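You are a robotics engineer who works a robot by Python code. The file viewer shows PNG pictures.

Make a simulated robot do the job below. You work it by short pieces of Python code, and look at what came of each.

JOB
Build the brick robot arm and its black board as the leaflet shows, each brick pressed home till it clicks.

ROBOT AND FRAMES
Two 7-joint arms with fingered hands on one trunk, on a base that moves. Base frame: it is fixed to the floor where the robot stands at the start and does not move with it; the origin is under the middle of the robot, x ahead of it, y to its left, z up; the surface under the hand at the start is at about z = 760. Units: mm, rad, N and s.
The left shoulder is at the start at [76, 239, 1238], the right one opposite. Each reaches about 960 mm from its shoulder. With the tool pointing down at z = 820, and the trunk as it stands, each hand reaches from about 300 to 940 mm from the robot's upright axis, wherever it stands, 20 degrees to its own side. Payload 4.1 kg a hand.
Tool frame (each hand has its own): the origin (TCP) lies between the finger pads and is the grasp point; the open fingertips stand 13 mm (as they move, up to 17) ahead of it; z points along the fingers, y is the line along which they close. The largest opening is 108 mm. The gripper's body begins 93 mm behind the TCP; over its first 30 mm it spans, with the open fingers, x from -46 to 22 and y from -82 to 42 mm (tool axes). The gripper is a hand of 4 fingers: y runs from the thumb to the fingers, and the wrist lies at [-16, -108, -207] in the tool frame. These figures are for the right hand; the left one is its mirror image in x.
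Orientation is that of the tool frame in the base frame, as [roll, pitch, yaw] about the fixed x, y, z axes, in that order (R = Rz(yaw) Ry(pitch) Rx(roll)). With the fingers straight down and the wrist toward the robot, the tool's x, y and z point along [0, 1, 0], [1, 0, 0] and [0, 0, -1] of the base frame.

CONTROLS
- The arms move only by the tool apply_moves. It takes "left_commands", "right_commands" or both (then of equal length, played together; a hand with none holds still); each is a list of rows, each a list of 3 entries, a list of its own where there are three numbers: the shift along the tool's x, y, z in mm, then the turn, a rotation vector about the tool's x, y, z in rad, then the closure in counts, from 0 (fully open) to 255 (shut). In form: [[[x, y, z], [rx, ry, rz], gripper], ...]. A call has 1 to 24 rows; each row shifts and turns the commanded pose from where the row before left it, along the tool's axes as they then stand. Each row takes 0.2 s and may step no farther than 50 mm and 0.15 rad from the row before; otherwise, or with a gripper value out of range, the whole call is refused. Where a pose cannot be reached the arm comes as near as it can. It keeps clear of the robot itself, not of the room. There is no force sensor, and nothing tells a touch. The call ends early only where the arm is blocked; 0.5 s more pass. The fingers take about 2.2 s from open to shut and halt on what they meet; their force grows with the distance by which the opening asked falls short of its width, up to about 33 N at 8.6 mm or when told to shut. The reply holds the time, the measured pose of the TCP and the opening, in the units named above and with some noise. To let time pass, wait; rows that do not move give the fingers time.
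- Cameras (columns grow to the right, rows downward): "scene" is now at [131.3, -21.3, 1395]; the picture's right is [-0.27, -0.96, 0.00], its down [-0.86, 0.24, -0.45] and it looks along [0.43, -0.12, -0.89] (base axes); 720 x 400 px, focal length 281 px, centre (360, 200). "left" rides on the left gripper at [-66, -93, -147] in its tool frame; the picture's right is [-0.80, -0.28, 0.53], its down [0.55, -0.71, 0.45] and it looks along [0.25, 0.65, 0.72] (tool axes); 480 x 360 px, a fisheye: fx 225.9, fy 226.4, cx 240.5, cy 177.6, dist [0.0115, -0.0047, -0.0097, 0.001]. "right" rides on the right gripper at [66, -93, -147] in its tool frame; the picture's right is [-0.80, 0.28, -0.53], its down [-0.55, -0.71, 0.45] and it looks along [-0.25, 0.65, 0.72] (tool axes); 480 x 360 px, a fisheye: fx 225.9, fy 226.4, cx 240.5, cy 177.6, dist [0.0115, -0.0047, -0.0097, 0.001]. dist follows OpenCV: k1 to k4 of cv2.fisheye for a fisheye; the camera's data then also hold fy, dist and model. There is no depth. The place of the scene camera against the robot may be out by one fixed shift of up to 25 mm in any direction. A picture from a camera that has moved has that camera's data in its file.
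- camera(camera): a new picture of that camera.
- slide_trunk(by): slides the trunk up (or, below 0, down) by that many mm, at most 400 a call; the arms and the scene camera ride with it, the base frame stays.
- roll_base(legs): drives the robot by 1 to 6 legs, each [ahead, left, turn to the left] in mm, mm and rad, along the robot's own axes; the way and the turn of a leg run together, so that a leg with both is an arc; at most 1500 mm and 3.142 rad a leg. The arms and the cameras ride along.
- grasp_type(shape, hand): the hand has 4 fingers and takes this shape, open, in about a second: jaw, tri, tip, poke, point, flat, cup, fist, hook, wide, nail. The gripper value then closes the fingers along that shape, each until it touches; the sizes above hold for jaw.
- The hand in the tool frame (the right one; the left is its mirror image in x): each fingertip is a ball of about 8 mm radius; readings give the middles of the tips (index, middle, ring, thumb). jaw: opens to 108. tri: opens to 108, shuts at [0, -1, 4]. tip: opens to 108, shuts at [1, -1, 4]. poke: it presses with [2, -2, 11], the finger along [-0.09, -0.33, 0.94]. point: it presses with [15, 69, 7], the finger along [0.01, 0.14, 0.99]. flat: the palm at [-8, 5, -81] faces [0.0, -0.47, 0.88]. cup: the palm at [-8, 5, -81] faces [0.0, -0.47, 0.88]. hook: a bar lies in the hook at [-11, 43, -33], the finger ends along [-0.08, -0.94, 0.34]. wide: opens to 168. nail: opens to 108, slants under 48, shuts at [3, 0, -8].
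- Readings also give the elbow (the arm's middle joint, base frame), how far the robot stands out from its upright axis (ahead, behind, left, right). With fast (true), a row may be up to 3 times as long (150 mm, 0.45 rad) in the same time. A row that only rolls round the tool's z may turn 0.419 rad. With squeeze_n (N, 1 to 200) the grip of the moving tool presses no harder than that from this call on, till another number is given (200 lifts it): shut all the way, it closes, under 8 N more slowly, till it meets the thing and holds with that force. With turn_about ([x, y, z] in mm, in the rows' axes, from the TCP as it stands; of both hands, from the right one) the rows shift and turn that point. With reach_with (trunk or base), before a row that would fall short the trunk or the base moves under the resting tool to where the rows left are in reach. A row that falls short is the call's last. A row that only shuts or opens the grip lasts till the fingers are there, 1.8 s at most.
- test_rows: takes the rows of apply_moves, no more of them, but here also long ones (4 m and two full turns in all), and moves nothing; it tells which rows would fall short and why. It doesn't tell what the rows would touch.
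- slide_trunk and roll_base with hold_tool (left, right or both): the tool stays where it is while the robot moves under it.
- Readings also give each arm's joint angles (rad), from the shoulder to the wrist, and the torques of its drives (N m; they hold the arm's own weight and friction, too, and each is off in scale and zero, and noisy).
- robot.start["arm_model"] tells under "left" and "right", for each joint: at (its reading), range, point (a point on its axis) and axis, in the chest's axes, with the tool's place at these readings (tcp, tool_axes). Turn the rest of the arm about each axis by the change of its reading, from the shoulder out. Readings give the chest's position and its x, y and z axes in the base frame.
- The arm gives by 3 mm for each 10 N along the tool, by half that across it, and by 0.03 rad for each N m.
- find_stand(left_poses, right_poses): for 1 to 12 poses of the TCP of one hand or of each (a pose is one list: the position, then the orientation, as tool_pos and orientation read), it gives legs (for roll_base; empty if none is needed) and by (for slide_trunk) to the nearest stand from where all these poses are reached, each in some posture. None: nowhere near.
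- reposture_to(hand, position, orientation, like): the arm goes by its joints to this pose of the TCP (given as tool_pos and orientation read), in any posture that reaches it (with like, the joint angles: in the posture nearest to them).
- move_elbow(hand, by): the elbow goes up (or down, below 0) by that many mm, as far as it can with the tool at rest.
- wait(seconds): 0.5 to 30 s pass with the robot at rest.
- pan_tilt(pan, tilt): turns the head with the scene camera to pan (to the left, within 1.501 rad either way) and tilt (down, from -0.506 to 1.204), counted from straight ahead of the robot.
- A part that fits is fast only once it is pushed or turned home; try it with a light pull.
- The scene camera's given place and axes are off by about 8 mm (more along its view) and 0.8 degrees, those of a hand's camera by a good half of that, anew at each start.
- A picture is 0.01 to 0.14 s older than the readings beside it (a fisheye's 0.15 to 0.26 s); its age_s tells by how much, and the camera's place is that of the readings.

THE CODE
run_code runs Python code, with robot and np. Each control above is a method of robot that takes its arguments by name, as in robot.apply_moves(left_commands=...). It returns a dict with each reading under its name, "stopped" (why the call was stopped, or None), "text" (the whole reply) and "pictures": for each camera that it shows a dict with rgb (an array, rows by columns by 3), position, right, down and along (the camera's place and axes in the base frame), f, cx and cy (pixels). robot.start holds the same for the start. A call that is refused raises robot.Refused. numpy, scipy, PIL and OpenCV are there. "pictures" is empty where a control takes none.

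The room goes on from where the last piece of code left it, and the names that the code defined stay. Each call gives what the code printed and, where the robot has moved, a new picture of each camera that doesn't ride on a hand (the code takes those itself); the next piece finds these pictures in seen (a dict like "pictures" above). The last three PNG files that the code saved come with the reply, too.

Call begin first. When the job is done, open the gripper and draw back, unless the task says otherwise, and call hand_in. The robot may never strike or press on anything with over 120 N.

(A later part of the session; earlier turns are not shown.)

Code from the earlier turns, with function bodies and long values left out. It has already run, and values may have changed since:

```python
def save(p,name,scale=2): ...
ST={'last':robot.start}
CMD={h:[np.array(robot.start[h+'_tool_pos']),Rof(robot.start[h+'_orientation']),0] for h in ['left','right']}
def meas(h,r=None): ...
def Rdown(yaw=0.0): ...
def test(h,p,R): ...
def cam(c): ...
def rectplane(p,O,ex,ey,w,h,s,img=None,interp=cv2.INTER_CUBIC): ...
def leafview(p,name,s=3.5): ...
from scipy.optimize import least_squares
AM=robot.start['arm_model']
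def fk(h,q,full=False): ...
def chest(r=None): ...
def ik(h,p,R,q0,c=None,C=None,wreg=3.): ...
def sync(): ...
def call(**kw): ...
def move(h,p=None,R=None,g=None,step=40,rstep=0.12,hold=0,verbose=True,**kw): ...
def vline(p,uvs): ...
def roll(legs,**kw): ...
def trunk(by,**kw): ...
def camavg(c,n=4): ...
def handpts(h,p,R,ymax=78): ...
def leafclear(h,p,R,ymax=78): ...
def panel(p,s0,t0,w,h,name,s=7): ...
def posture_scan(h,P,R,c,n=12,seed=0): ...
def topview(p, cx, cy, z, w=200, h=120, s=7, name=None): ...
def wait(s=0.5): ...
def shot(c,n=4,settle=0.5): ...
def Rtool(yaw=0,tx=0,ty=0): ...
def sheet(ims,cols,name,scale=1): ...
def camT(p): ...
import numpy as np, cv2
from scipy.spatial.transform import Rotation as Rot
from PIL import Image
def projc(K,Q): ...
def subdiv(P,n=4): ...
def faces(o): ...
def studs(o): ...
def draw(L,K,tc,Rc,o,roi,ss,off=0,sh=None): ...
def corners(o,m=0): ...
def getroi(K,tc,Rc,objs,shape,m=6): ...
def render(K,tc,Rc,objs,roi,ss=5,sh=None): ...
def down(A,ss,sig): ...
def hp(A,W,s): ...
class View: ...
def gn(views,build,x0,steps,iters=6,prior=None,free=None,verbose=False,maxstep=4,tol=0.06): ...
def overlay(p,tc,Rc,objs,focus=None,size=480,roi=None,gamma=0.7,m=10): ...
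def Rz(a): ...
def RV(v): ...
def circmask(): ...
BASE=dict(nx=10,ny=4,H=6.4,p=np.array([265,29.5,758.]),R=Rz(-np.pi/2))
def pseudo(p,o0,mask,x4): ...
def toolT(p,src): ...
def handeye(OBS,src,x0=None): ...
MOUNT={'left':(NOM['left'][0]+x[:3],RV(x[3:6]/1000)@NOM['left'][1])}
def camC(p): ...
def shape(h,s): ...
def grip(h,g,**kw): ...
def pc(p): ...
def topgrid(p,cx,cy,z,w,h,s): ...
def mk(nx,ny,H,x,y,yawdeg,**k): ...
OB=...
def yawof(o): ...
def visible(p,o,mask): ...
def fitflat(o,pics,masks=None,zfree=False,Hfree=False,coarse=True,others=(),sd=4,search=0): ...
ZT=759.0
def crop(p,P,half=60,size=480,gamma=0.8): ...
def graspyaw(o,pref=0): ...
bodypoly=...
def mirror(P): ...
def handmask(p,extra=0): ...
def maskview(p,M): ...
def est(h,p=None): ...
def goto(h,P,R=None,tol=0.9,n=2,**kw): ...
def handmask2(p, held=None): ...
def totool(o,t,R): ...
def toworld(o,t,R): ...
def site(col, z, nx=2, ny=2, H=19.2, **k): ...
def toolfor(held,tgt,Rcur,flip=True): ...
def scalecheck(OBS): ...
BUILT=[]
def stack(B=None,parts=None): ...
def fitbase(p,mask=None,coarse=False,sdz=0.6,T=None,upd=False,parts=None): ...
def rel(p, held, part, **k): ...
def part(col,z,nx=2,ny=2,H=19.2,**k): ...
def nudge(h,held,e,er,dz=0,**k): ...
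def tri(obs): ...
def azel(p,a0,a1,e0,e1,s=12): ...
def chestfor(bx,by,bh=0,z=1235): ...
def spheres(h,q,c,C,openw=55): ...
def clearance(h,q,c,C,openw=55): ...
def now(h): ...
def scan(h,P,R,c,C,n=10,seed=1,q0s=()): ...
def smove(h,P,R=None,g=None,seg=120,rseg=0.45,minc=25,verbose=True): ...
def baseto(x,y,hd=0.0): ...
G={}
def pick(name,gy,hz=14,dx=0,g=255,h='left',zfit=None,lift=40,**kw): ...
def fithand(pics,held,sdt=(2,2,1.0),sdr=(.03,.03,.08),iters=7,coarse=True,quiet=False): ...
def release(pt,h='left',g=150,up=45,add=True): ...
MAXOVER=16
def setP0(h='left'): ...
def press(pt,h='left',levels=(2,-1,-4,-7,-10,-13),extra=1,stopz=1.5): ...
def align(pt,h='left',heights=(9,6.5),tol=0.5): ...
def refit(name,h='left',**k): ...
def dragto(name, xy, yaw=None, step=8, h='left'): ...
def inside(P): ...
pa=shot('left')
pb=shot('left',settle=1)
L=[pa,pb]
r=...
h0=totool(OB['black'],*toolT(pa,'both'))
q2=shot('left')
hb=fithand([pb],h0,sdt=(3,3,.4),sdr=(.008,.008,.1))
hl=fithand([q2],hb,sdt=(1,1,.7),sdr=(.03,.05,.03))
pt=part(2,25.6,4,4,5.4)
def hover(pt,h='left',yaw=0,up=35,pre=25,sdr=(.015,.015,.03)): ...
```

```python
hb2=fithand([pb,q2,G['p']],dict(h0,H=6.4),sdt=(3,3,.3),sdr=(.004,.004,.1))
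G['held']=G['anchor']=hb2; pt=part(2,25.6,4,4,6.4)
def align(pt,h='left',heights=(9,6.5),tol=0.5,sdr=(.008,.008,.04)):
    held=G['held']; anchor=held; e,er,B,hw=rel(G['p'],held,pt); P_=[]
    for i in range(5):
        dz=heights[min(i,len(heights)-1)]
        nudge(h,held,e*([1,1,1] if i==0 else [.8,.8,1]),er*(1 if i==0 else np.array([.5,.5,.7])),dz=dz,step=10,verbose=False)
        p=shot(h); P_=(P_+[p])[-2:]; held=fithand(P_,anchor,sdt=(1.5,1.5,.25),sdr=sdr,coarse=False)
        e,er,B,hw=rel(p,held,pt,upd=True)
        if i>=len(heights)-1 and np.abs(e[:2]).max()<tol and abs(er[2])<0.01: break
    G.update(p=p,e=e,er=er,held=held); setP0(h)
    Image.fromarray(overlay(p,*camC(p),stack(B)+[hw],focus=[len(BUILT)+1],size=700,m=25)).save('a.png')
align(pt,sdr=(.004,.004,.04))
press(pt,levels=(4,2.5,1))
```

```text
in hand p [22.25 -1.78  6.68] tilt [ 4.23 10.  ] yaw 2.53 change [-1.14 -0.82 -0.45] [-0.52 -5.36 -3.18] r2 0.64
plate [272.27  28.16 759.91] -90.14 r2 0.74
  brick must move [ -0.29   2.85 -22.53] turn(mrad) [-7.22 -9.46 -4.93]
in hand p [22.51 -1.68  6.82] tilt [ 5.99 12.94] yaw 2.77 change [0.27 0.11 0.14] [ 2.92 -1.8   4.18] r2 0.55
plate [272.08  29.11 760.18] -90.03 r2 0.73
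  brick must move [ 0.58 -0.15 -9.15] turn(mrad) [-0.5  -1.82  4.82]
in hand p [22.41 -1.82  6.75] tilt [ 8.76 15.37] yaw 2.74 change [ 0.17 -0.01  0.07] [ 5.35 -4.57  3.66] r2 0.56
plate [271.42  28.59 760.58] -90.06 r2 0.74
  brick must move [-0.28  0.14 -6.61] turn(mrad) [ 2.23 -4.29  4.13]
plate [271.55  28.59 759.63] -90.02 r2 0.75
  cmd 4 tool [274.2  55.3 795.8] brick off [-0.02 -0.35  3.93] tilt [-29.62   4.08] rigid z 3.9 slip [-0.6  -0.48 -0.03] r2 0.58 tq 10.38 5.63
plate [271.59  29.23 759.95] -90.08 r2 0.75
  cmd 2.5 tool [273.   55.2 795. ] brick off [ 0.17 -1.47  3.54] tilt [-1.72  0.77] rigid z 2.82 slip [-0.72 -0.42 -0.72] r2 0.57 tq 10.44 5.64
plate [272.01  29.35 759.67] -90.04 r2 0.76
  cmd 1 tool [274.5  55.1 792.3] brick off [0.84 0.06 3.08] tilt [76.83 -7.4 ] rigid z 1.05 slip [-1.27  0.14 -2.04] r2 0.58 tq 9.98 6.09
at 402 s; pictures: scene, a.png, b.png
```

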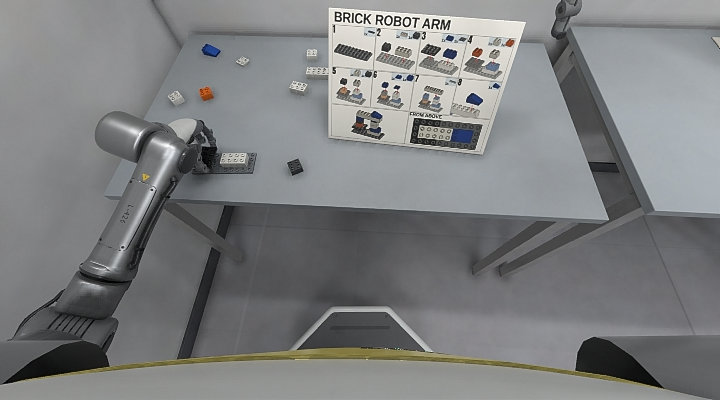

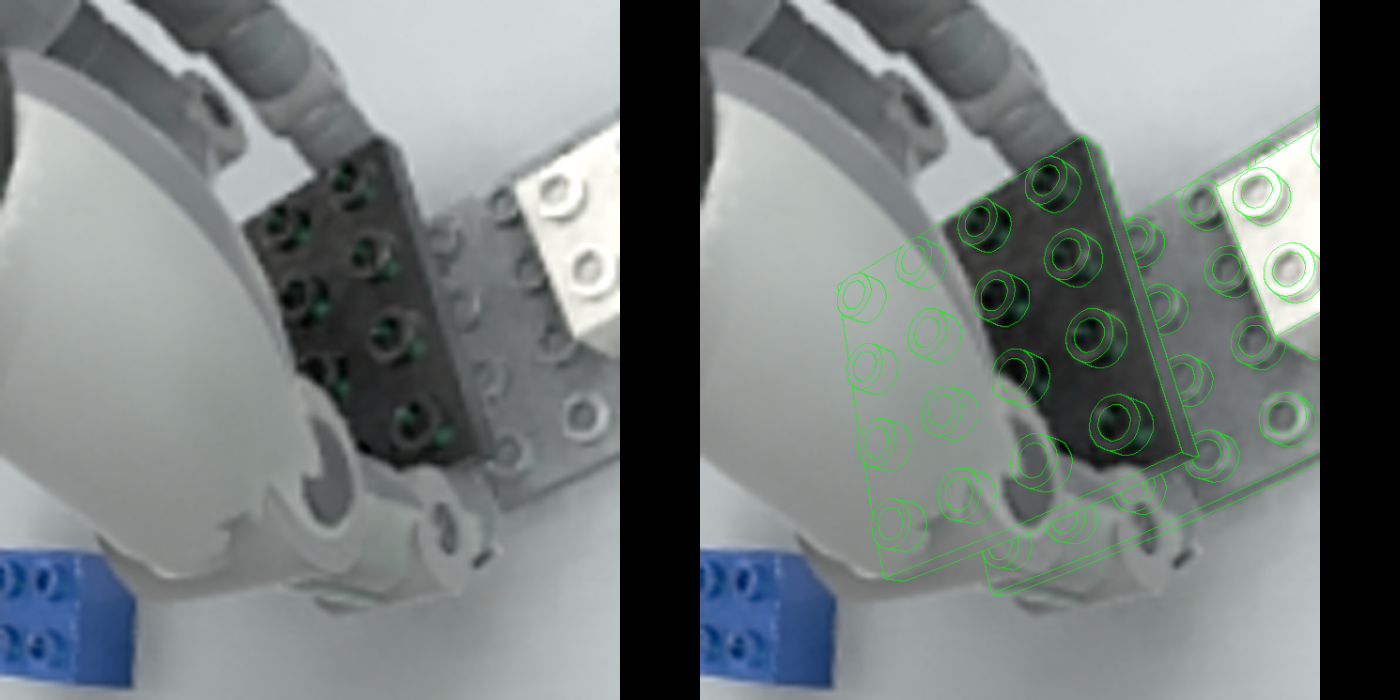

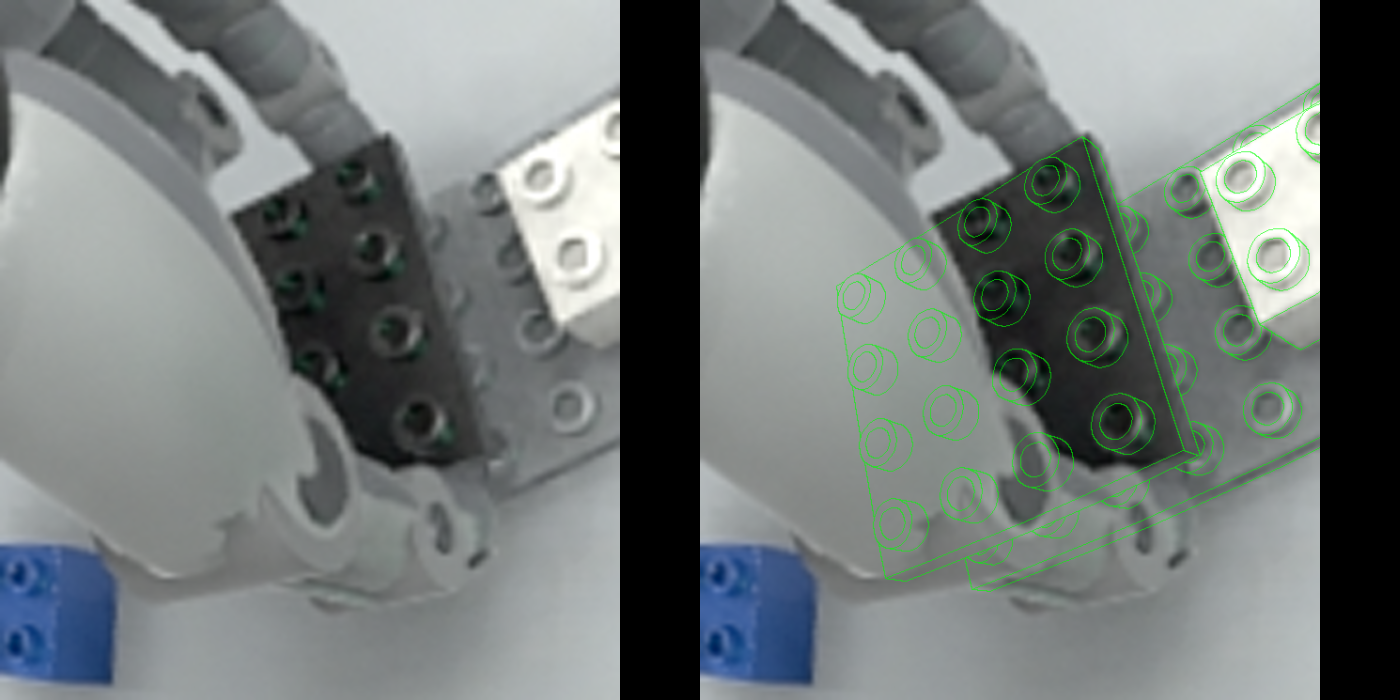

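```python
move('left',G['P0']+[0,0,2.8],step=1,verbose=False); wait(0.5)
grip('left',70); move('left',CMD['left'][0]+[0,0,12],step=4,verbose=False); move('left',CMD['left'][0]+[0,35,25],step=10,verbose=False)
def checkpart(pt,pics,h='left',sdz=3,show=True,name='a.png',dz0=0):
    Bs=[fitbase(p,parts=BUILT+[dict(pt,p=pt['p']+[0,0,dz0])],upd=True) for p in pics]; Ts=[camC(p) for p in pics]
    def build(x,i):
        o=dict(pt,p=pt['p']+x[:3],R=RV(x[3:])@pt['R']); return stack(Bs[i],BUILT+[o]),*Ts[i],None
    x0=np.r_[0,0,dz0,0,0,0.]; k=len(BUILT)+1
    views=[View(p,build(x0,i)[0],*Ts[i],mask=handmask2(p)[1],focus=[k]) for i,p in enumerate(pics)]
    x,sd=gn(views,build,x0,[.3,.3,.4,.015,.015,.012],iters=8,prior=(x0,[2,2,sdz,.05,.05,.05]))
    print('part off by',x[:3],'rot',x[3:]*1000,'r2',[round(float(v.r2),2) for v in views])
    if show: sheet([overlay(p,*Ts[i],build(x,i)[0],focus=[k],size=600,m=15) for i,p in enumerate(pics)],1,name)
    return x
p=shot('left'); x=checkpart(pt,[p],dz0=3.3)
```

```text
plate [270.7   28.93 759.5 ] -90.09 r2 0.61
part off by [ 0.34 -0.68  2.01] rot [ 1.81 14.05  2.52] r2 [0.7]
at 408 s; pictures: scene, a.png
```

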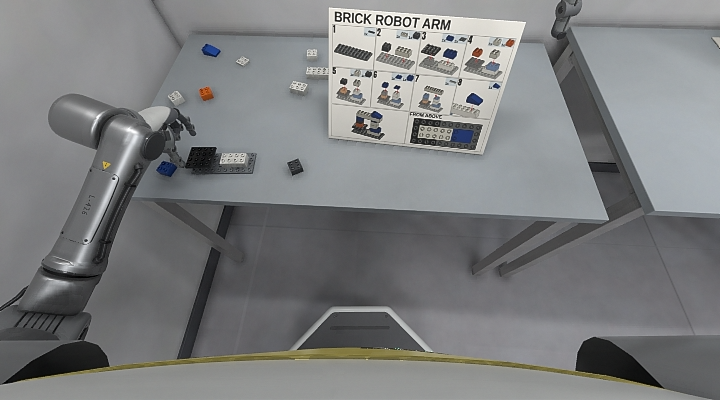

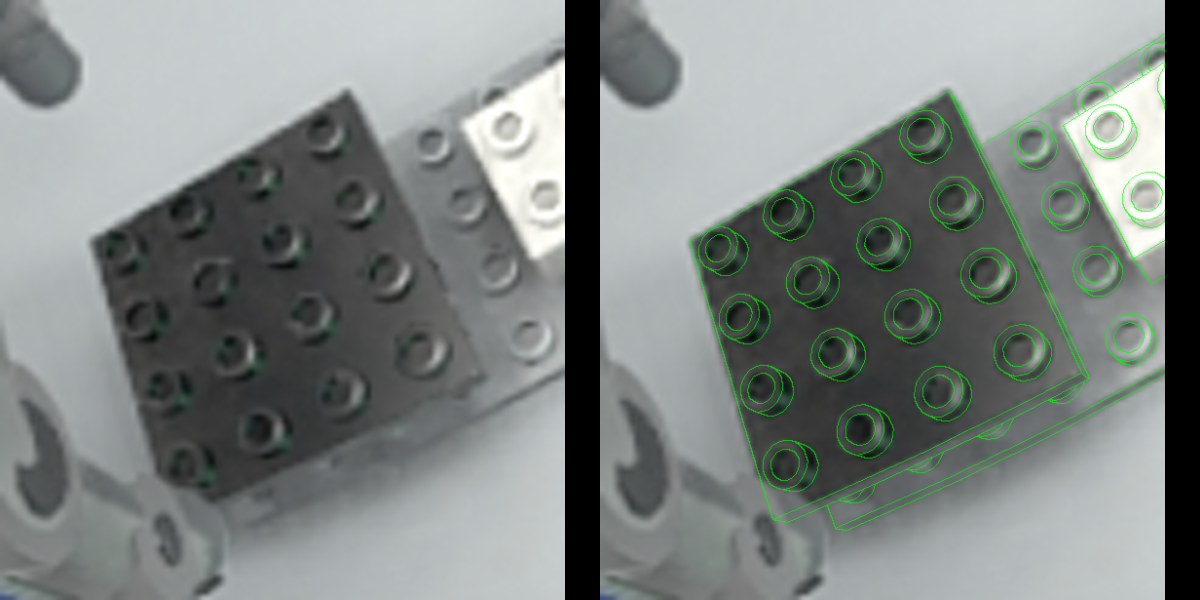

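```python
move('left',CMD['left'][0]+[0,0,25],verbose=False)
shape('left','poke'); r=grip('left',0,squeeze_n=200); r=wait(0.5); print(r['left_fingertips'],r['left_finger_gap'])
tip=np.array(r['left_fingertips'][0])
C=toworld(pt,BASE['p'],BASE['R'])['p']; Rp=Rdown(0)
P=(C-Rp@tip)*[1,1,0]; ztop=C[2]+6.4+2.8+4.4; print(ztop)
goto('left',P+[0,0,ztop+20],Rp,tol=0.7); off=CMD['left'][0]-(P+[0,0,ztop+20])
p=shot('left'); save(p,'a.png'); print(ST['last']['left_fingertips'])
```

```text
[[-2.0, 0.9, 3.1], [10.0, -3.9, -50.4], [27.1, -7.2, -59.2], [-5.1, -3.9, -43.7]] 0.0
798.1999999999999
left goto [269.88  78.93 818.2 ] left over [-0.62 -0.02 -0.37] [-1.24  2.56 -1.33] cmd offset [1.89 1.18 1.11]
[[-2.0, 0.9, 3.1], [10.0, -3.9, -50.4], [27.1, -7.2, -59.2], [-5.1, -3.9, -43.7]]
at 415 s; pictures: scene, a.png
```

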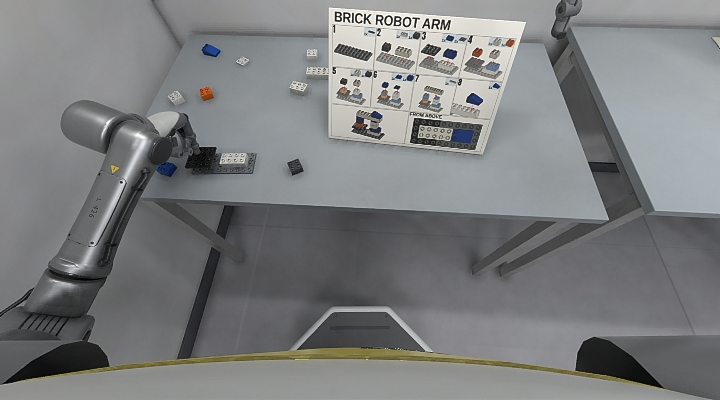

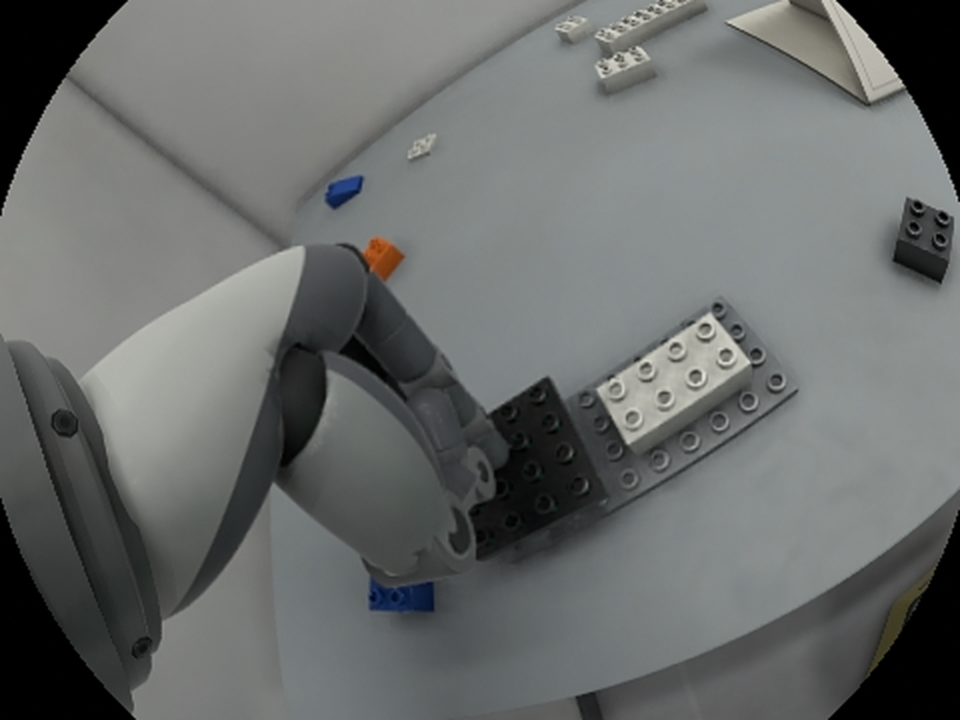

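```python
def pokemask(p):
    M=circmask(); cv2.fillPoly(M,[bodypoly.astype(np.int32)],0)
    cv2.fillPoly(M,[(np.array([(360,260),(400,290),(452,360),(484,410),(514,440),(514,472),(498,505),(478,515),(478,560),(400,560),(350,400)])/2).astype(np.int32)],0); return M
def pokefit(pt,p,dz0):
    M=pokemask(p); B=fitbase(p,M,parts=BUILT+[dict(pt,p=pt['p']+[0,0,dz0])],upd=True); T=camC(p)
    def build(x,i): return stack(B,BUILT+[dict(pt,p=pt['p']+x[:3])]),*T,None
    x0=np.r_[0,0,dz0]; v=View(p,build(x0,0)[0],*T,mask=M,focus=[len(BUILT)+1])
    x,sd=gn([v],build,x0,[.3,.3,.4],iters=8,prior=(x0,[.05,.05,3])); return x,v.r2
dz=2.5
for z in [808,805,802,799,796,793]:
    move('left',P+off+[0,0,z],step=2.5,verbose=False); p=shot('left',3,settle=0.8); r=ST['last']; x,r2=pokefit(pt,p,dz); dz=x[2]
    print(z,toolT(p,'both')[0],'board',x,round(r2,2),r['left_fingertips'][0],r['left_joint torques'][:4])
```

```text
plate [271.79  28.48 759.62] -89.87 r2 0.47
808 [271.9   78.47 809.12] board [0.14 0.14 4.39] 0.61 [-2.0, 0.9, 3.1] [10.66, 13.86, 6.05, 5.49]
plate [271.4   28.68 759.62] -90.17 r2 0.68
805 [271.51  78.77 807.98] board [0.06 0.15 3.39] 0.62 [-2.0, 0.1, 2.6] [8.48, 12.27, 4.89, 4.57]
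plate [271.64  29.31 759.95] -90.01 r2 0.6
802 [272.28  79.18 807.36] board [0.02 0.06 1.15] 0.38 [-3.2, -0.5, 2.9] [7.46, 12.08, 4.67, 3.22]
plate [270.16  29.19 759.68] -89.65 r2 0.25
799 [272.76  79.01 803.93] board [-0.02 -0.01 -0.55] 0.27 [-2.0, -3.9, 0.6] [7.1, 12.07, 4.47, 4.04]
plate [269.04  28.84 760.04] -89.89 r2 0.27
796 [272.88  78.54 802.39] board [-0.01  0.01 -1.04] 0.28 [-3.7, -7.0, 0.2] [5.95, 10.34, 2.67, 2.69]
plate [267.76  29.14 759.39] -89.76 r2 0.62
793 [273.14  78.69 801.5 ] board [ 0.05  0.06 -1.5 ] 0.31 [-3.9, -7.5, 0.3] [4.33, 9.16, 2.14, 2.17]
at 425 s; pictures: scene
```

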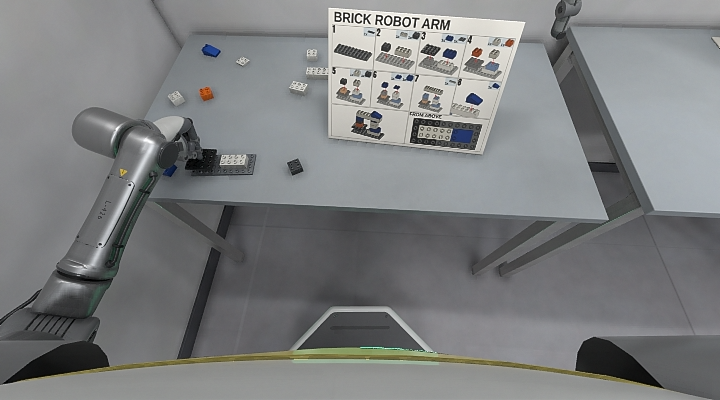

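```python
Image.fromarray(overlay(p,*camC(p),stack(None,BUILT+[pt]),size=900,m=15)).save('a.png')
```

```text
at 425 s; pictures: a.png
```

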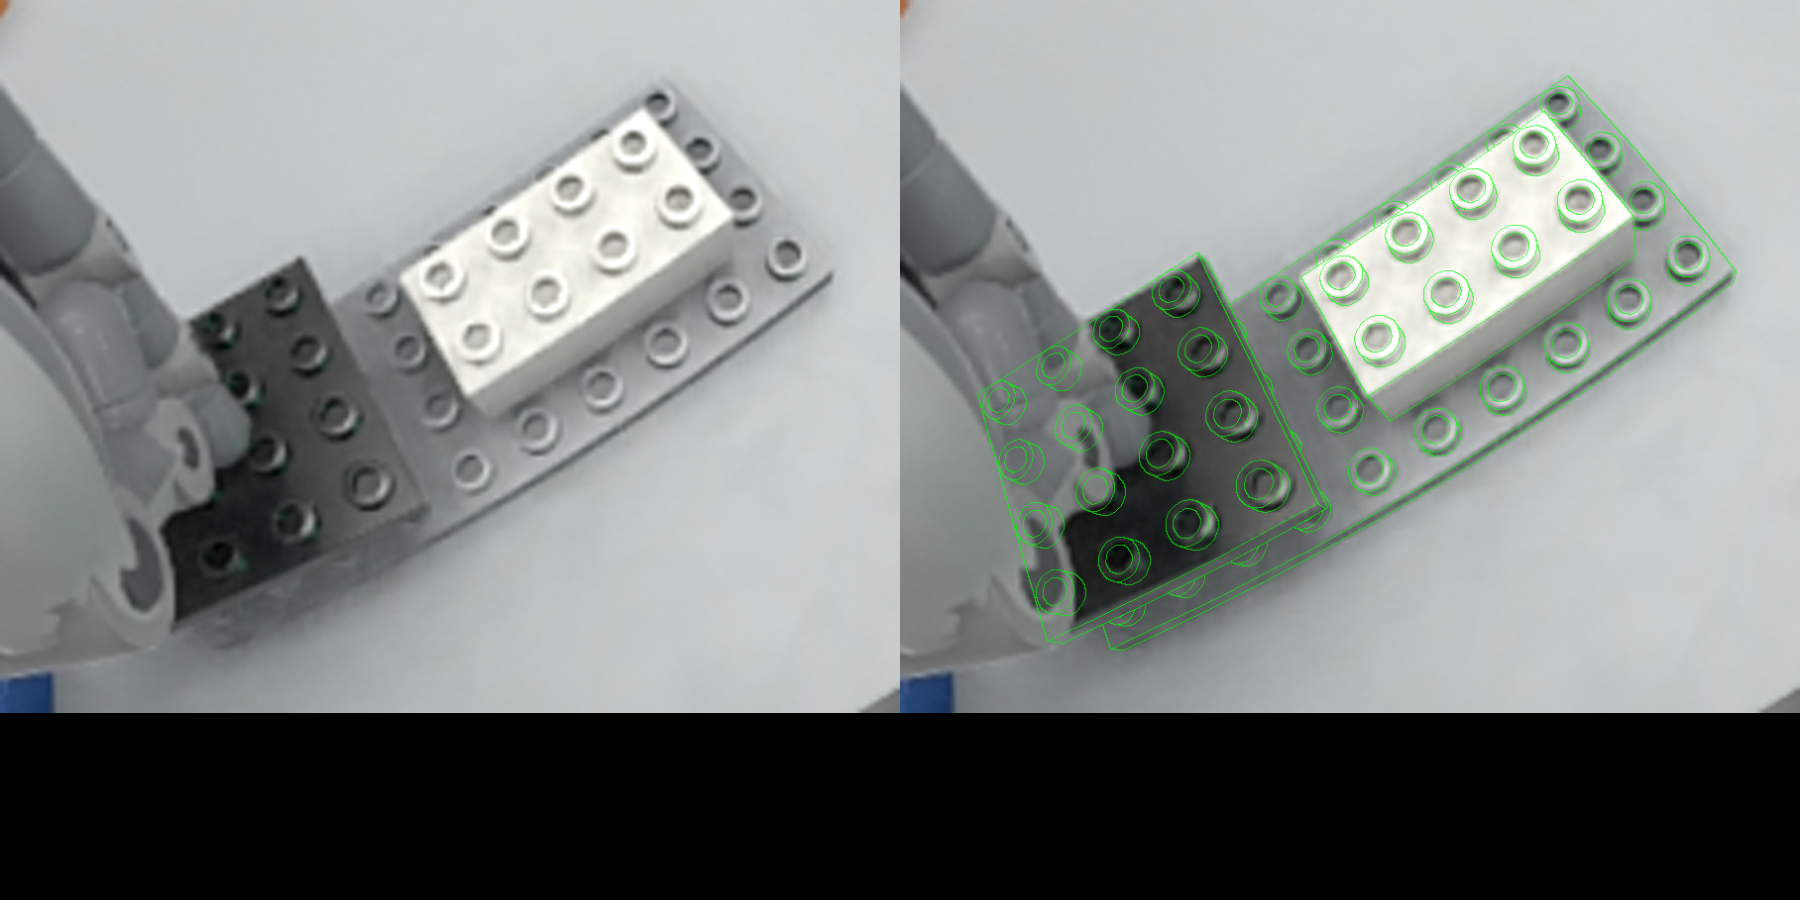

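```python
move('left',P+off+[0,0,812],step=3,verbose=False); move('left',P+off+[0,0,850],step=12,verbose=False)
shape('left','tri')
def inspect(pt,dz0=0,poses=None,**k):
    C=toworld(pt,BASE['p'],BASE['R'])['p']+[0,0,pt['H']]; pics=[]
    for d,yaw in poses or [([-55,45,30],0),([-10,110,30],-0.9)]:
        smove('left',np.r_[(C+d)[:2],max(C[2]+d[2],topz()+22)],Rdown(yaw),verbose=False); pics.append(shot('left'))
    fitbase(pics[0],parts=BUILT+[pt],upd=True,coarse=True)
    G['pics']=pics; return checkpart(pt,pics,dz0=dz0,**k)
def topz(): return ZT+max(o['p'][2]+o['H'] for o in BUILT+[pt])+4.5
x=inspect(pt,poses=[([-50,50,30],0),([-30,70,30],-0.55)])
```

```text
plate [267.99  30.02 759.86] -90.12 r2 0.6
plate [268.05  30.   759.71] -90.08 r2 0.61
plate [269.15  29.74 758.89] -90.01 r2 0.54
part off by [0.06 0.58 0.33] rot [  7.53 117.22   0.29] r2 [0.74, 0.72]
at 433 s; pictures: scene, a.png
```

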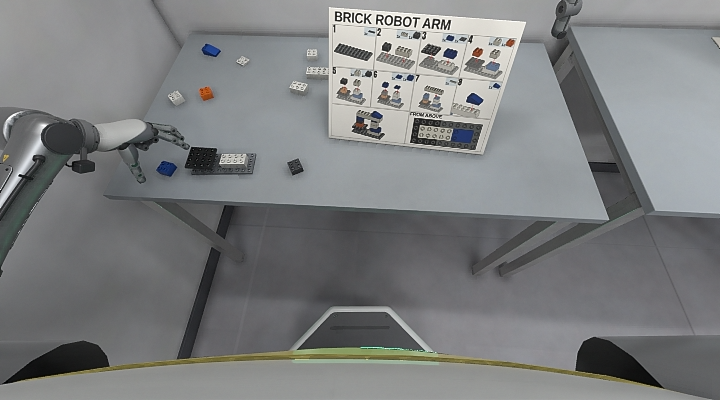

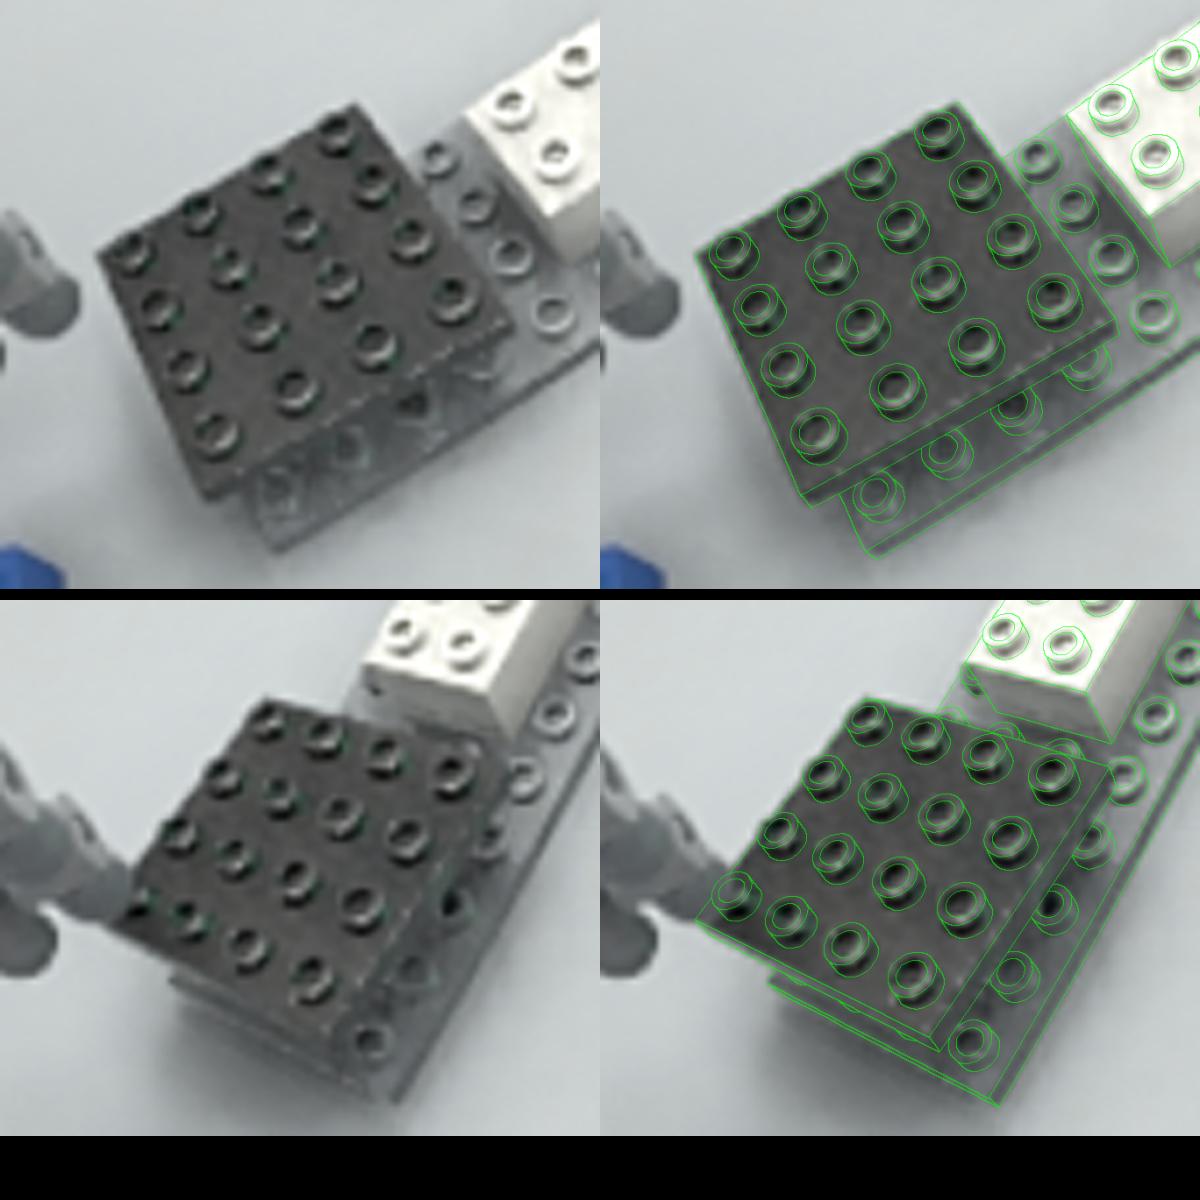

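```python
smove('left',[268,90,850],Rdown(0))
shape('left','tip'); grip('left',255,squeeze_n=25); r=wait(0.5); print(r['left_fingertips'])
def tippress(xy,zstud,levels=(3,0,-3,-6,-9,-12),yaw=0,h='left',back=30):
    # xy in the plate's frame; zstud = height of the touched top over the table
    r=ST['last']; mid=(np.array(r[h+'_fingertips'][0])+r[h+'_fingertips'][3])/2
    p=shot(h); B=fitbase(p,parts=BUILT+[pt],upd=True,coarse=True)
    R=Rdown(yawof(BASE)+np.pi/2+yaw); P=(BASE['p']+BASE['R']@np.r_[xy,0]-R@mid)*[1,1,0]+[0,0,ZT+0.5+zstud+12.5]
    goto(h,P+[0,0,10],R,tol=0.7); off=CMD[h][0]-(P+[0,0,10])
    for z in levels:
        assert z>=-MAXOVER
        move(h,P+off+[0,0,z],step=2.5,verbose=False); p=shot(h,1,settle=0.8); r=ST['last']
        print(z,toolT(p,'both')[0]-P,r[h+'_fingertips'][0],r[h+'_fingertips'][3],r[h+'_joint torques'][:4])
    move(h,P+off+[0,0,5],step=3,verbose=False); move(h,P+off+[0,0,back],step=12,verbose=False)
tippress([-48-8,0],25.6+5.9+4.4,levels=(3,0,-3,-6,-9,-12))
grip('left',60)
x=inspect(pt,poses=[([-50,50,30],0),([-30,70,30],-0.55)])
```

```text
left at [266.8  88.9 850.6] {'leaf': 337, 'lwall': 199, 'fwall': 526, 'table': 144} q [0.093, 0.703, -0.117, 2.046, 0.503, -1.342, 0.422]
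[[-2.4, 2.7, 3.8], [8.6, -4.2, -55.5], [27.0, -6.4, -64.2], [-0.3, -8.2, 4.1]]
plate [269.28  29.98 760.98] -90.26 r2 0.6
left goto [272.29  87.32 817.9 ] left over [ 0.05  0.21 -0.6 ] [0.79 1.37 3.77] cmd offset [ 0.68 -0.12  0.2 ]
3 [-0.55 -0.83  3.61] [-1.9, 2.8, 4.3] [-1.0, -5.5, 3.1] [9.49, 13.88, 6.4, 5.61]
0 [ 0.36 -1.28  2.6 ] [-1.9, 2.8, 4.3] [-1.0, -5.5, 3.1] [8.78, 12.76, 5.07, 4.38]
-3 [ 1.66 -0.15  0.94] [-1.9, 2.8, 4.3] [-1.0, -5.5, 3.1] [7.39, 11.64, 3.55, 3.3]
-6 [ 1.45 -1.44  0.43] [-1.9, 2.8, 4.3] [-1.0, -5.5, 3.1] [6.23, 9.27, 1.46, 2.03]
-9 [ 1.33 -0.88  0.18] [-1.9, 2.8, 4.3] [-1.0, -5.5, 3.1] [3.81, 9.24, -0.07, 0.25]
-12 [ 1.37 -0.98  0.2 ] [-1.9, 2.8, 4.3] [-1.0, -5.5, 3.1] [2.11, 7.33, -1.96, -0.08]
plate [269.55  27.85 759.81] -90.0 r2 0.74
plate [269.51  27.87 759.83] -89.98 r2 0.74
plate [269.4   27.58 759.14] -90.09 r2 0.72
part off by [ 0.04  0.22 -0.36] rot [8.34 7.9  1.03] r2 [0.74, 0.76]
at 462 s; pictures: scene, a.png
```

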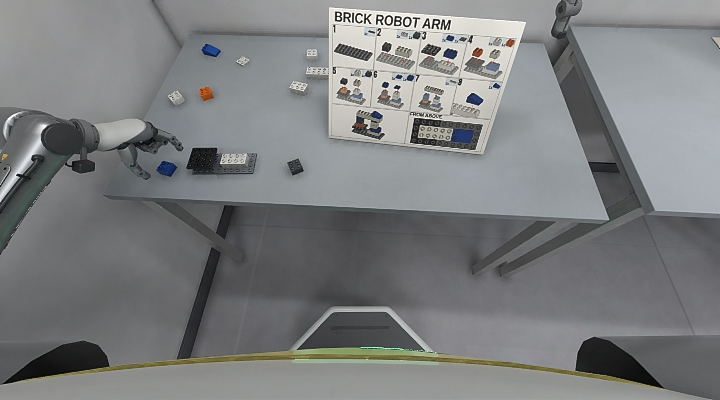

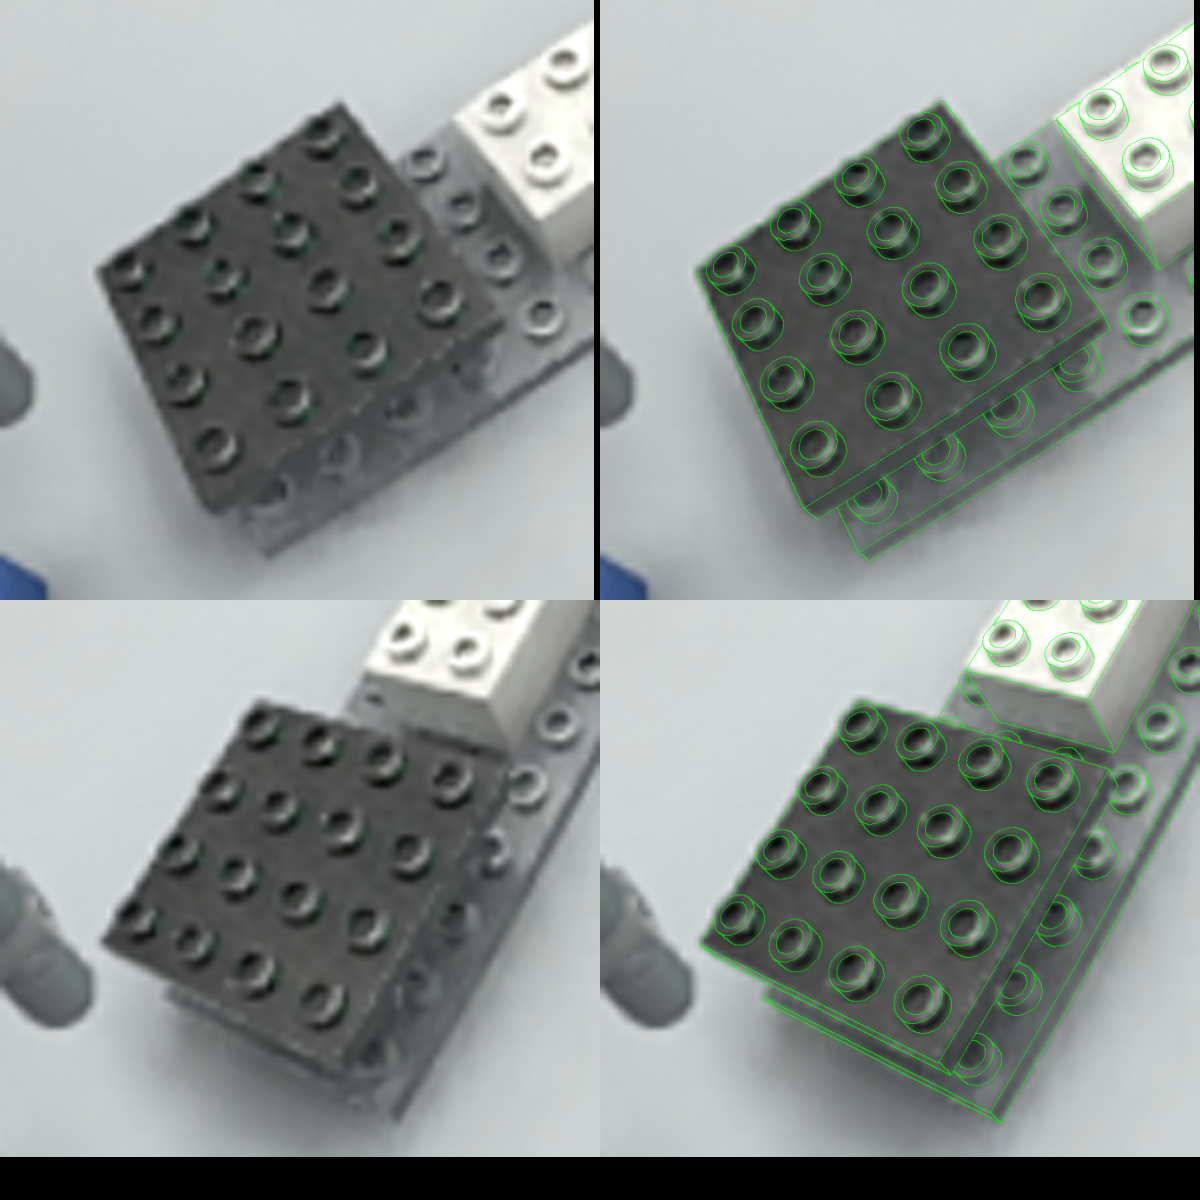

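```python
smove('left',[268,90,850],Rdown(0)); grip('left',255,squeeze_n=25)
tippress([-48,0],25.6+6+4.4,levels=(0,-6,-11),back=50)
BUILT.append(pt); shape('left','tri'); grip('left',120,squeeze_n=200)
o=OB['b23']; ql=ST['last']['left_joint angles']
for bx,by,bh,cz in [(0,-300,0,1235),(30,-400,0,1235),(30,-400,0,1335),(30,-300,-0.5,1235),(30,-300,-0.5,1335),(30,-200,-0.6,1300)]:
    print(bx,by,bh,cz)
    for s_ in scan('left',[o['p'][0],o['p'][1],777],Rdown(np.radians(-100.5)),*chestfor(bx,by,bh,cz),n=6,q0s=[[0.9,0.54,-0.84,1.09,1.52,-1.06,-0.93]]): print('   ',s_[0],round(s_[1],2),s_[2],s_[3])
```

```text
left at [267.1  88.1 850.5] {'leaf': 339, 'lwall': 190, 'fwall': 526, 'table': 146} q [0.091, 0.73, -0.134, 2.046, 0.515, -1.321, 0.447]
plate [269.3   27.39 760.1 ] -90.16 r2 0.7
left goto [274.05  76.88 818.  ] left over [-0.3  -0.28  0.85] [-6.14 -6.11 -0.49] cmd offset [ 0.43  1.44 -0.09]
0 [-0.79  0.02 -0.96] [-1.8, 2.7, 4.0] [-1.2, -7.0, 3.2] [10.12, 13.73, 6.03, 4.84]
-6 [-0.68  0.54 -1.  ] [-1.8, 2.7, 4.0] [-1.6, -6.5, 2.9] [6.06, 10.15, 1.95, 2.19]
-11 [-0.56 -0.13 -1.04] [-1.8, 2.7, 4.0] [-1.3, -6.4, 2.4] [2.55, 7.72, -1.51, -0.17]
0 -300 0 1235
30 -400 0 1235
    [ 1.09  0.2  -1.2   1.14  1.56 -0.96 -0.83] 0.61 [ 455.44 -177.7  1069.63] {'leaf': -28, 'lwall': 498, 'fwall': 78, 'table': 70}
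    [ 1.15  0.18 -1.43  0.69 -1.06  0.9   1.77] 0.58 [ 461.4  -193.6  1083.57] {'leaf': -21, 'lwall': 506, 'fwall': 78, 'table': 69}
30 -400 0 1335
    [ 1.05 -0.   -1.22  0.68  1.7  -0.89 -1.19] 0.4 [ 429.11 -249.58 1143.13] {'leaf': 6, 'lwall': 505, 'fwall': 78, 'table': 70}
    [ 1.13 -0.07 -2.28  0.25  0.01  0.87  1.3 ] 0.22 [ 421.22 -269.13 1140.34] {'leaf': 3, 'lwall': 506, 'fwall': 79, 'table': 70}
    [ 1.26 -0.4   2.36  0.64  1.95  1.08  0.93] 0.0 [ 402.48 -350.92 1173.87] {'leaf': 18, 'lwall': 506, 'fwall': 77, 'table': 69}
30 -300 -0.5 1235
    [ 0.82  0.65 -1.03  1.53  1.28 -0.88 -0.42] 0.98 [ 544.29 -114.62 1044.35] {'leaf': 37, 'lwall': 429, 'fwall': 78, 'table': 70}
    [ 1.11  0.72 -1.61  1.15 -0.95  0.54  2.06] 0.94 [ 583.41 -141.28 1129.56] {'leaf': 66, 'lwall': 453, 'fwall': 78, 'table': 70}
    [ 1.29  0.71 -2.    1.25 -0.37  0.34  1.72] 0.57 [ 594.9  -165.96 1180.28] {'leaf': 85, 'lwall': 470, 'fwall': 78, 'table': 69}
    [ 1.56 -0.38  2.45  1.49  2.27  1.37  0.71] 0.02 [ 390.01 -468.28 1164.03] {'leaf': 14, 'lwall': 472, 'fwall': 78, 'table': 69}
    [ 0.96  0.68 -1.27  1.12 -1.29  0.72  2.17] 0.83 [ 565.96 -129.43 1084.46] {'leaf': 50, 'lwall': 443, 'fwall': 78, 'table': 69}
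30 -300 -0.5 1335
    [ 0.71  0.48 -0.96  1.26  1.26 -0.83 -0.66] 0.88 [ 504.68 -148.32 1090.02] {'leaf': 11, 'lwall': 465, 'fwall': 78, 'table': 70}
    [ 1.02  0.56 -1.78  0.92 -0.54  0.45  1.66] 0.79 [ 558.   -177.2  1173.88] {'leaf': 67, 'lwall': 468, 'fwall': 78, 'table': 69}
    [ 0.84  0.56 -1.22  1.27  1.42 -0.66 -0.6 ] 0.96 [ 534.82 -148.74 1129.53] {'leaf': 41, 'lwall': 464, 'fwall': 78, 'table': 70}
    [ 0.91  0.54 -1.47  0.85 -0.95  0.58  1.82] 0.82 [ 542.34 -166.59 1143.52] {'leaf': 49, 'lwall': 467, 'fwall': 78, 'table': 69}
    [ 1.29 -0.35  2.32  1.19  2.37  1.25  0.75] 0.05 [ 400.46 -429.53 1183.67] {'leaf': 25, 'lwall': 470, 'fwall': 78, 'table': 69}
30 -200 -0.6 1300
    [ 0.82  0.45 -1.01  1.18  1.27 -0.8  -0.52] 0.85 [ 531.65 -130.15 1081.39] {'leaf': 29, 'lwall': 384, 'fwall': 78, 'table': 70}
    [ 1.09  0.51 -1.75  0.82 -0.6   0.48  1.83] 0.79 [ 566.83 -159.36 1153.47] {'leaf': 64, 'lwall': 387, 'fwall': 78, 'table': 69}
    [ 0.97  0.53 -1.31  1.2   1.47 -0.61 -0.46] 0.93 [ 560.34 -136.01 1127.76] {'leaf': 54, 'lwall': 386, 'fwall': 78, 'table': 70}
    [ 1.    0.49 -1.49  0.77 -0.93  0.58  1.95] 0.74 [ 557.09 -151.51 1129.75] {'leaf': 53, 'lwall': 386, 'fwall': 78, 'table': 69}
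    [ 1.33 -0.34  2.28  1.12  2.37  1.19  0.94] 0.06 [ 391.64 -369.92 1162.43] {'leaf': 10, 'lwall': 389, 'fwall': 78, 'table': 69}
at 483 s; pictures: scene
```

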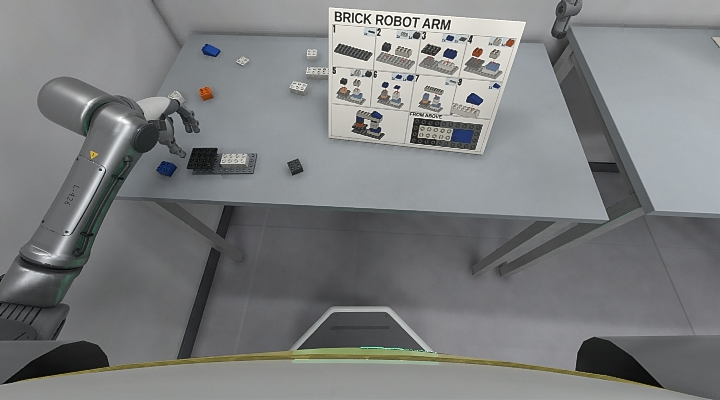

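```python
sheet([pa['rgb'],q2['rgb']],2,'a.png',2); print(pc(pa)['position'],pc(q2)['position'],pa['read']['robot x, y, heading'])
def elbowscan(h,P,R,c,C,q0):
    # family of postures by elbow height
    out=[]; rg=np.array(AM[h]['range']); q=np.array(q0,float)
    for ez in [1040,1080,1120,1160,1200,1240]:
        def f(q):
            pp,RR,pts=fk(h,q,True); return np.r_[c+C@pp-P,300*Rot.from_matrix((C@RR)@R.T).as_rotvec(),0.3*((c+C@pts[3][0])[2]-ez)]
        s=least_squares(f,np.clip(q,rg[:,0]+1e-3,rg[:,1]-1e-3),bounds=(rg[:,0],rg[:,1]),max_nfev=40)
        if np.linalg.norm(s.fun)<3: q=s.x; out.append((ez,q.copy(),clearance(h,q,c,C)))
    return out
Rb=Rdown(np.radians(-100.5))@RV([0,0.12,0]); print(Rb[:,2])
for bx,by,bh,cz in [(-20,-300,-0.5,1235),(-20,-300,-0.7,1235),(-20,-350,-0.7,1235),(-20,-300,-0.9,1235),(-20,-250,-0.9,1235)]:
    print(bx,by,bh,cz)
    for ez,q,c_ in elbowscan('left',np.array([o['p'][0],o['p'][1],777]),Rb,*chestfor(bx,by,bh,cz),[0.82,0.65,-1.03,1.53,1.28,-0.88,-0.42]): print('   ',ez,q,c_)
```

```text
[ 77.32  -5.86 913.08] [127.66  -4.6  925.78] [-300.7, -323.3, -0.0]
[ 0.12 -0.02 -0.99]
-20 -300 -0.5 1235
    1040 [ 0.81  0.62 -0.97  1.44  1.22 -0.86 -0.53] {'leaf': -1, 'lwall': 441, 'fwall': 103, 'table': 70}
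    1080 [ 0.93  0.69 -1.19  1.45  1.33 -0.71 -0.47] {'leaf': 11, 'lwall': 438, 'fwall': 103, 'table': 70}
    1120 [ 1.05  0.73 -1.41  1.46  1.43 -0.56 -0.42] {'leaf': 27, 'lwall': 445, 'fwall': 103, 'table': 70}
    1160 [ 1.19  0.74 -1.64  1.46  1.54 -0.4  -0.39] {'leaf': 45, 'lwall': 462, 'fwall': 103, 'table': 70}
    1200 [ 1.34  0.71 -1.87  1.45  1.73 -0.24 -0.42] {'leaf': 62, 'lwall': 474, 'fwall': 103, 'table': 70}
    1240 [ 1.49  0.62 -2.07  1.37  2.43 -0.17 -0.95] {'leaf': 68, 'lwall': 475, 'fwall': 103, 'table': 70}
-20 -300 -0.7 1235
    1040 [ 0.61  0.85 -0.83  1.63  1.16 -0.84 -0.42] {'leaf': 13, 'lwall': 427, 'fwall': 103, 'table': 70}
    1080 [ 0.72  0.94 -1.05  1.64  1.22 -0.69 -0.34] {'leaf': 26, 'lwall': 426, 'fwall': 103, 'table': 70}
    1120 [ 0.86  1.   -1.28  1.65  1.26 -0.53 -0.26] {'leaf': 41, 'lwall': 434, 'fwall': 103, 'table': 70}
    1160 [ 1.02  1.02 -1.54  1.65  1.28 -0.37 -0.16] {'leaf': 58, 'lwall': 450, 'fwall': 103, 'table': 70}
    1200 [ 1.19  1.01 -1.84  1.65  1.23 -0.19  0.01] {'leaf': 68, 'lwall': 476, 'fwall': 103, 'table': 70}
-20 -350 -0.7 1235
    1040 [ 0.5   0.93 -0.75  1.72  1.19 -0.85 -0.47] {'leaf': 6, 'lwall': 433, 'fwall': 103, 'table': 70}
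    1080 [ 0.61  1.02 -0.96  1.73  1.24 -0.7  -0.4 ] {'leaf': 19, 'lwall': 431, 'fwall': 103, 'table': 70}
    1120 [ 0.75  1.09 -1.2   1.73  1.27 -0.55 -0.32] {'leaf': 36, 'lwall': 438, 'fwall': 103, 'table': 70}
    1160 [ 0.92  1.13 -1.46  1.74  1.28 -0.39 -0.23] {'leaf': 54, 'lwall': 453, 'fwall': 103, 'table': 70}
    1200 [ 1.11  1.13 -1.77  1.73  1.23 -0.21 -0.07] {'leaf': 68, 'lwall': 478, 'fwall': 103, 'table': 70}
-20 -300 -0.9 1235
    1040 [ 0.3   1.01 -0.57  1.77  1.13 -0.83 -0.38] {'leaf': 19, 'lwall': 422, 'fwall': 103, 'table': 70}
    1080 [ 0.4   1.12 -0.78  1.78  1.16 -0.68 -0.3 ] {'leaf': 32, 'lwall': 422, 'fwall': 103, 'table': 70}
    1120 [ 0.53  1.21 -1.01  1.79  1.17 -0.53 -0.2 ] {'leaf': 47, 'lwall': 430, 'fwall': 103, 'table': 70}
    1160 [ 0.72  1.27 -1.31  1.79  1.13 -0.37 -0.06] {'leaf': 64, 'lwall': 446, 'fwall': 103, 'table': 70}
    1200 [ 0.95  1.29 -1.69  1.77  0.94 -0.17  0.24] {'leaf': 68, 'lwall': 472, 'fwall': 103, 'table': 70}
-20 -250 -0.9 1235
    1040 [ 0.44  0.96 -0.68  1.69  1.11 -0.82 -0.33] {'leaf': 26, 'lwall': 417, 'fwall': 103, 'table': 70}
    1080 [ 0.54  1.06 -0.9   1.7   1.15 -0.67 -0.24] {'leaf': 38, 'lwall': 418, 'fwall': 103, 'table': 70}
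    1120 [ 0.68  1.13 -1.14  1.7   1.16 -0.52 -0.13] {'leaf': 53, 'lwall': 427, 'fwall': 103, 'table': 70}
    1160 [ 0.86  1.18 -1.43  1.7   1.13 -0.36  0.01] {'leaf': 68, 'lwall': 444, 'fwall': 103, 'table': 70}
    1200 [ 1.06  1.19 -1.79  1.68  0.93 -0.16  0.33] {'leaf': 68, 'lwall': 471, 'fwall': 103, 'table': 70}
at 483 s; pictures: a.png
```

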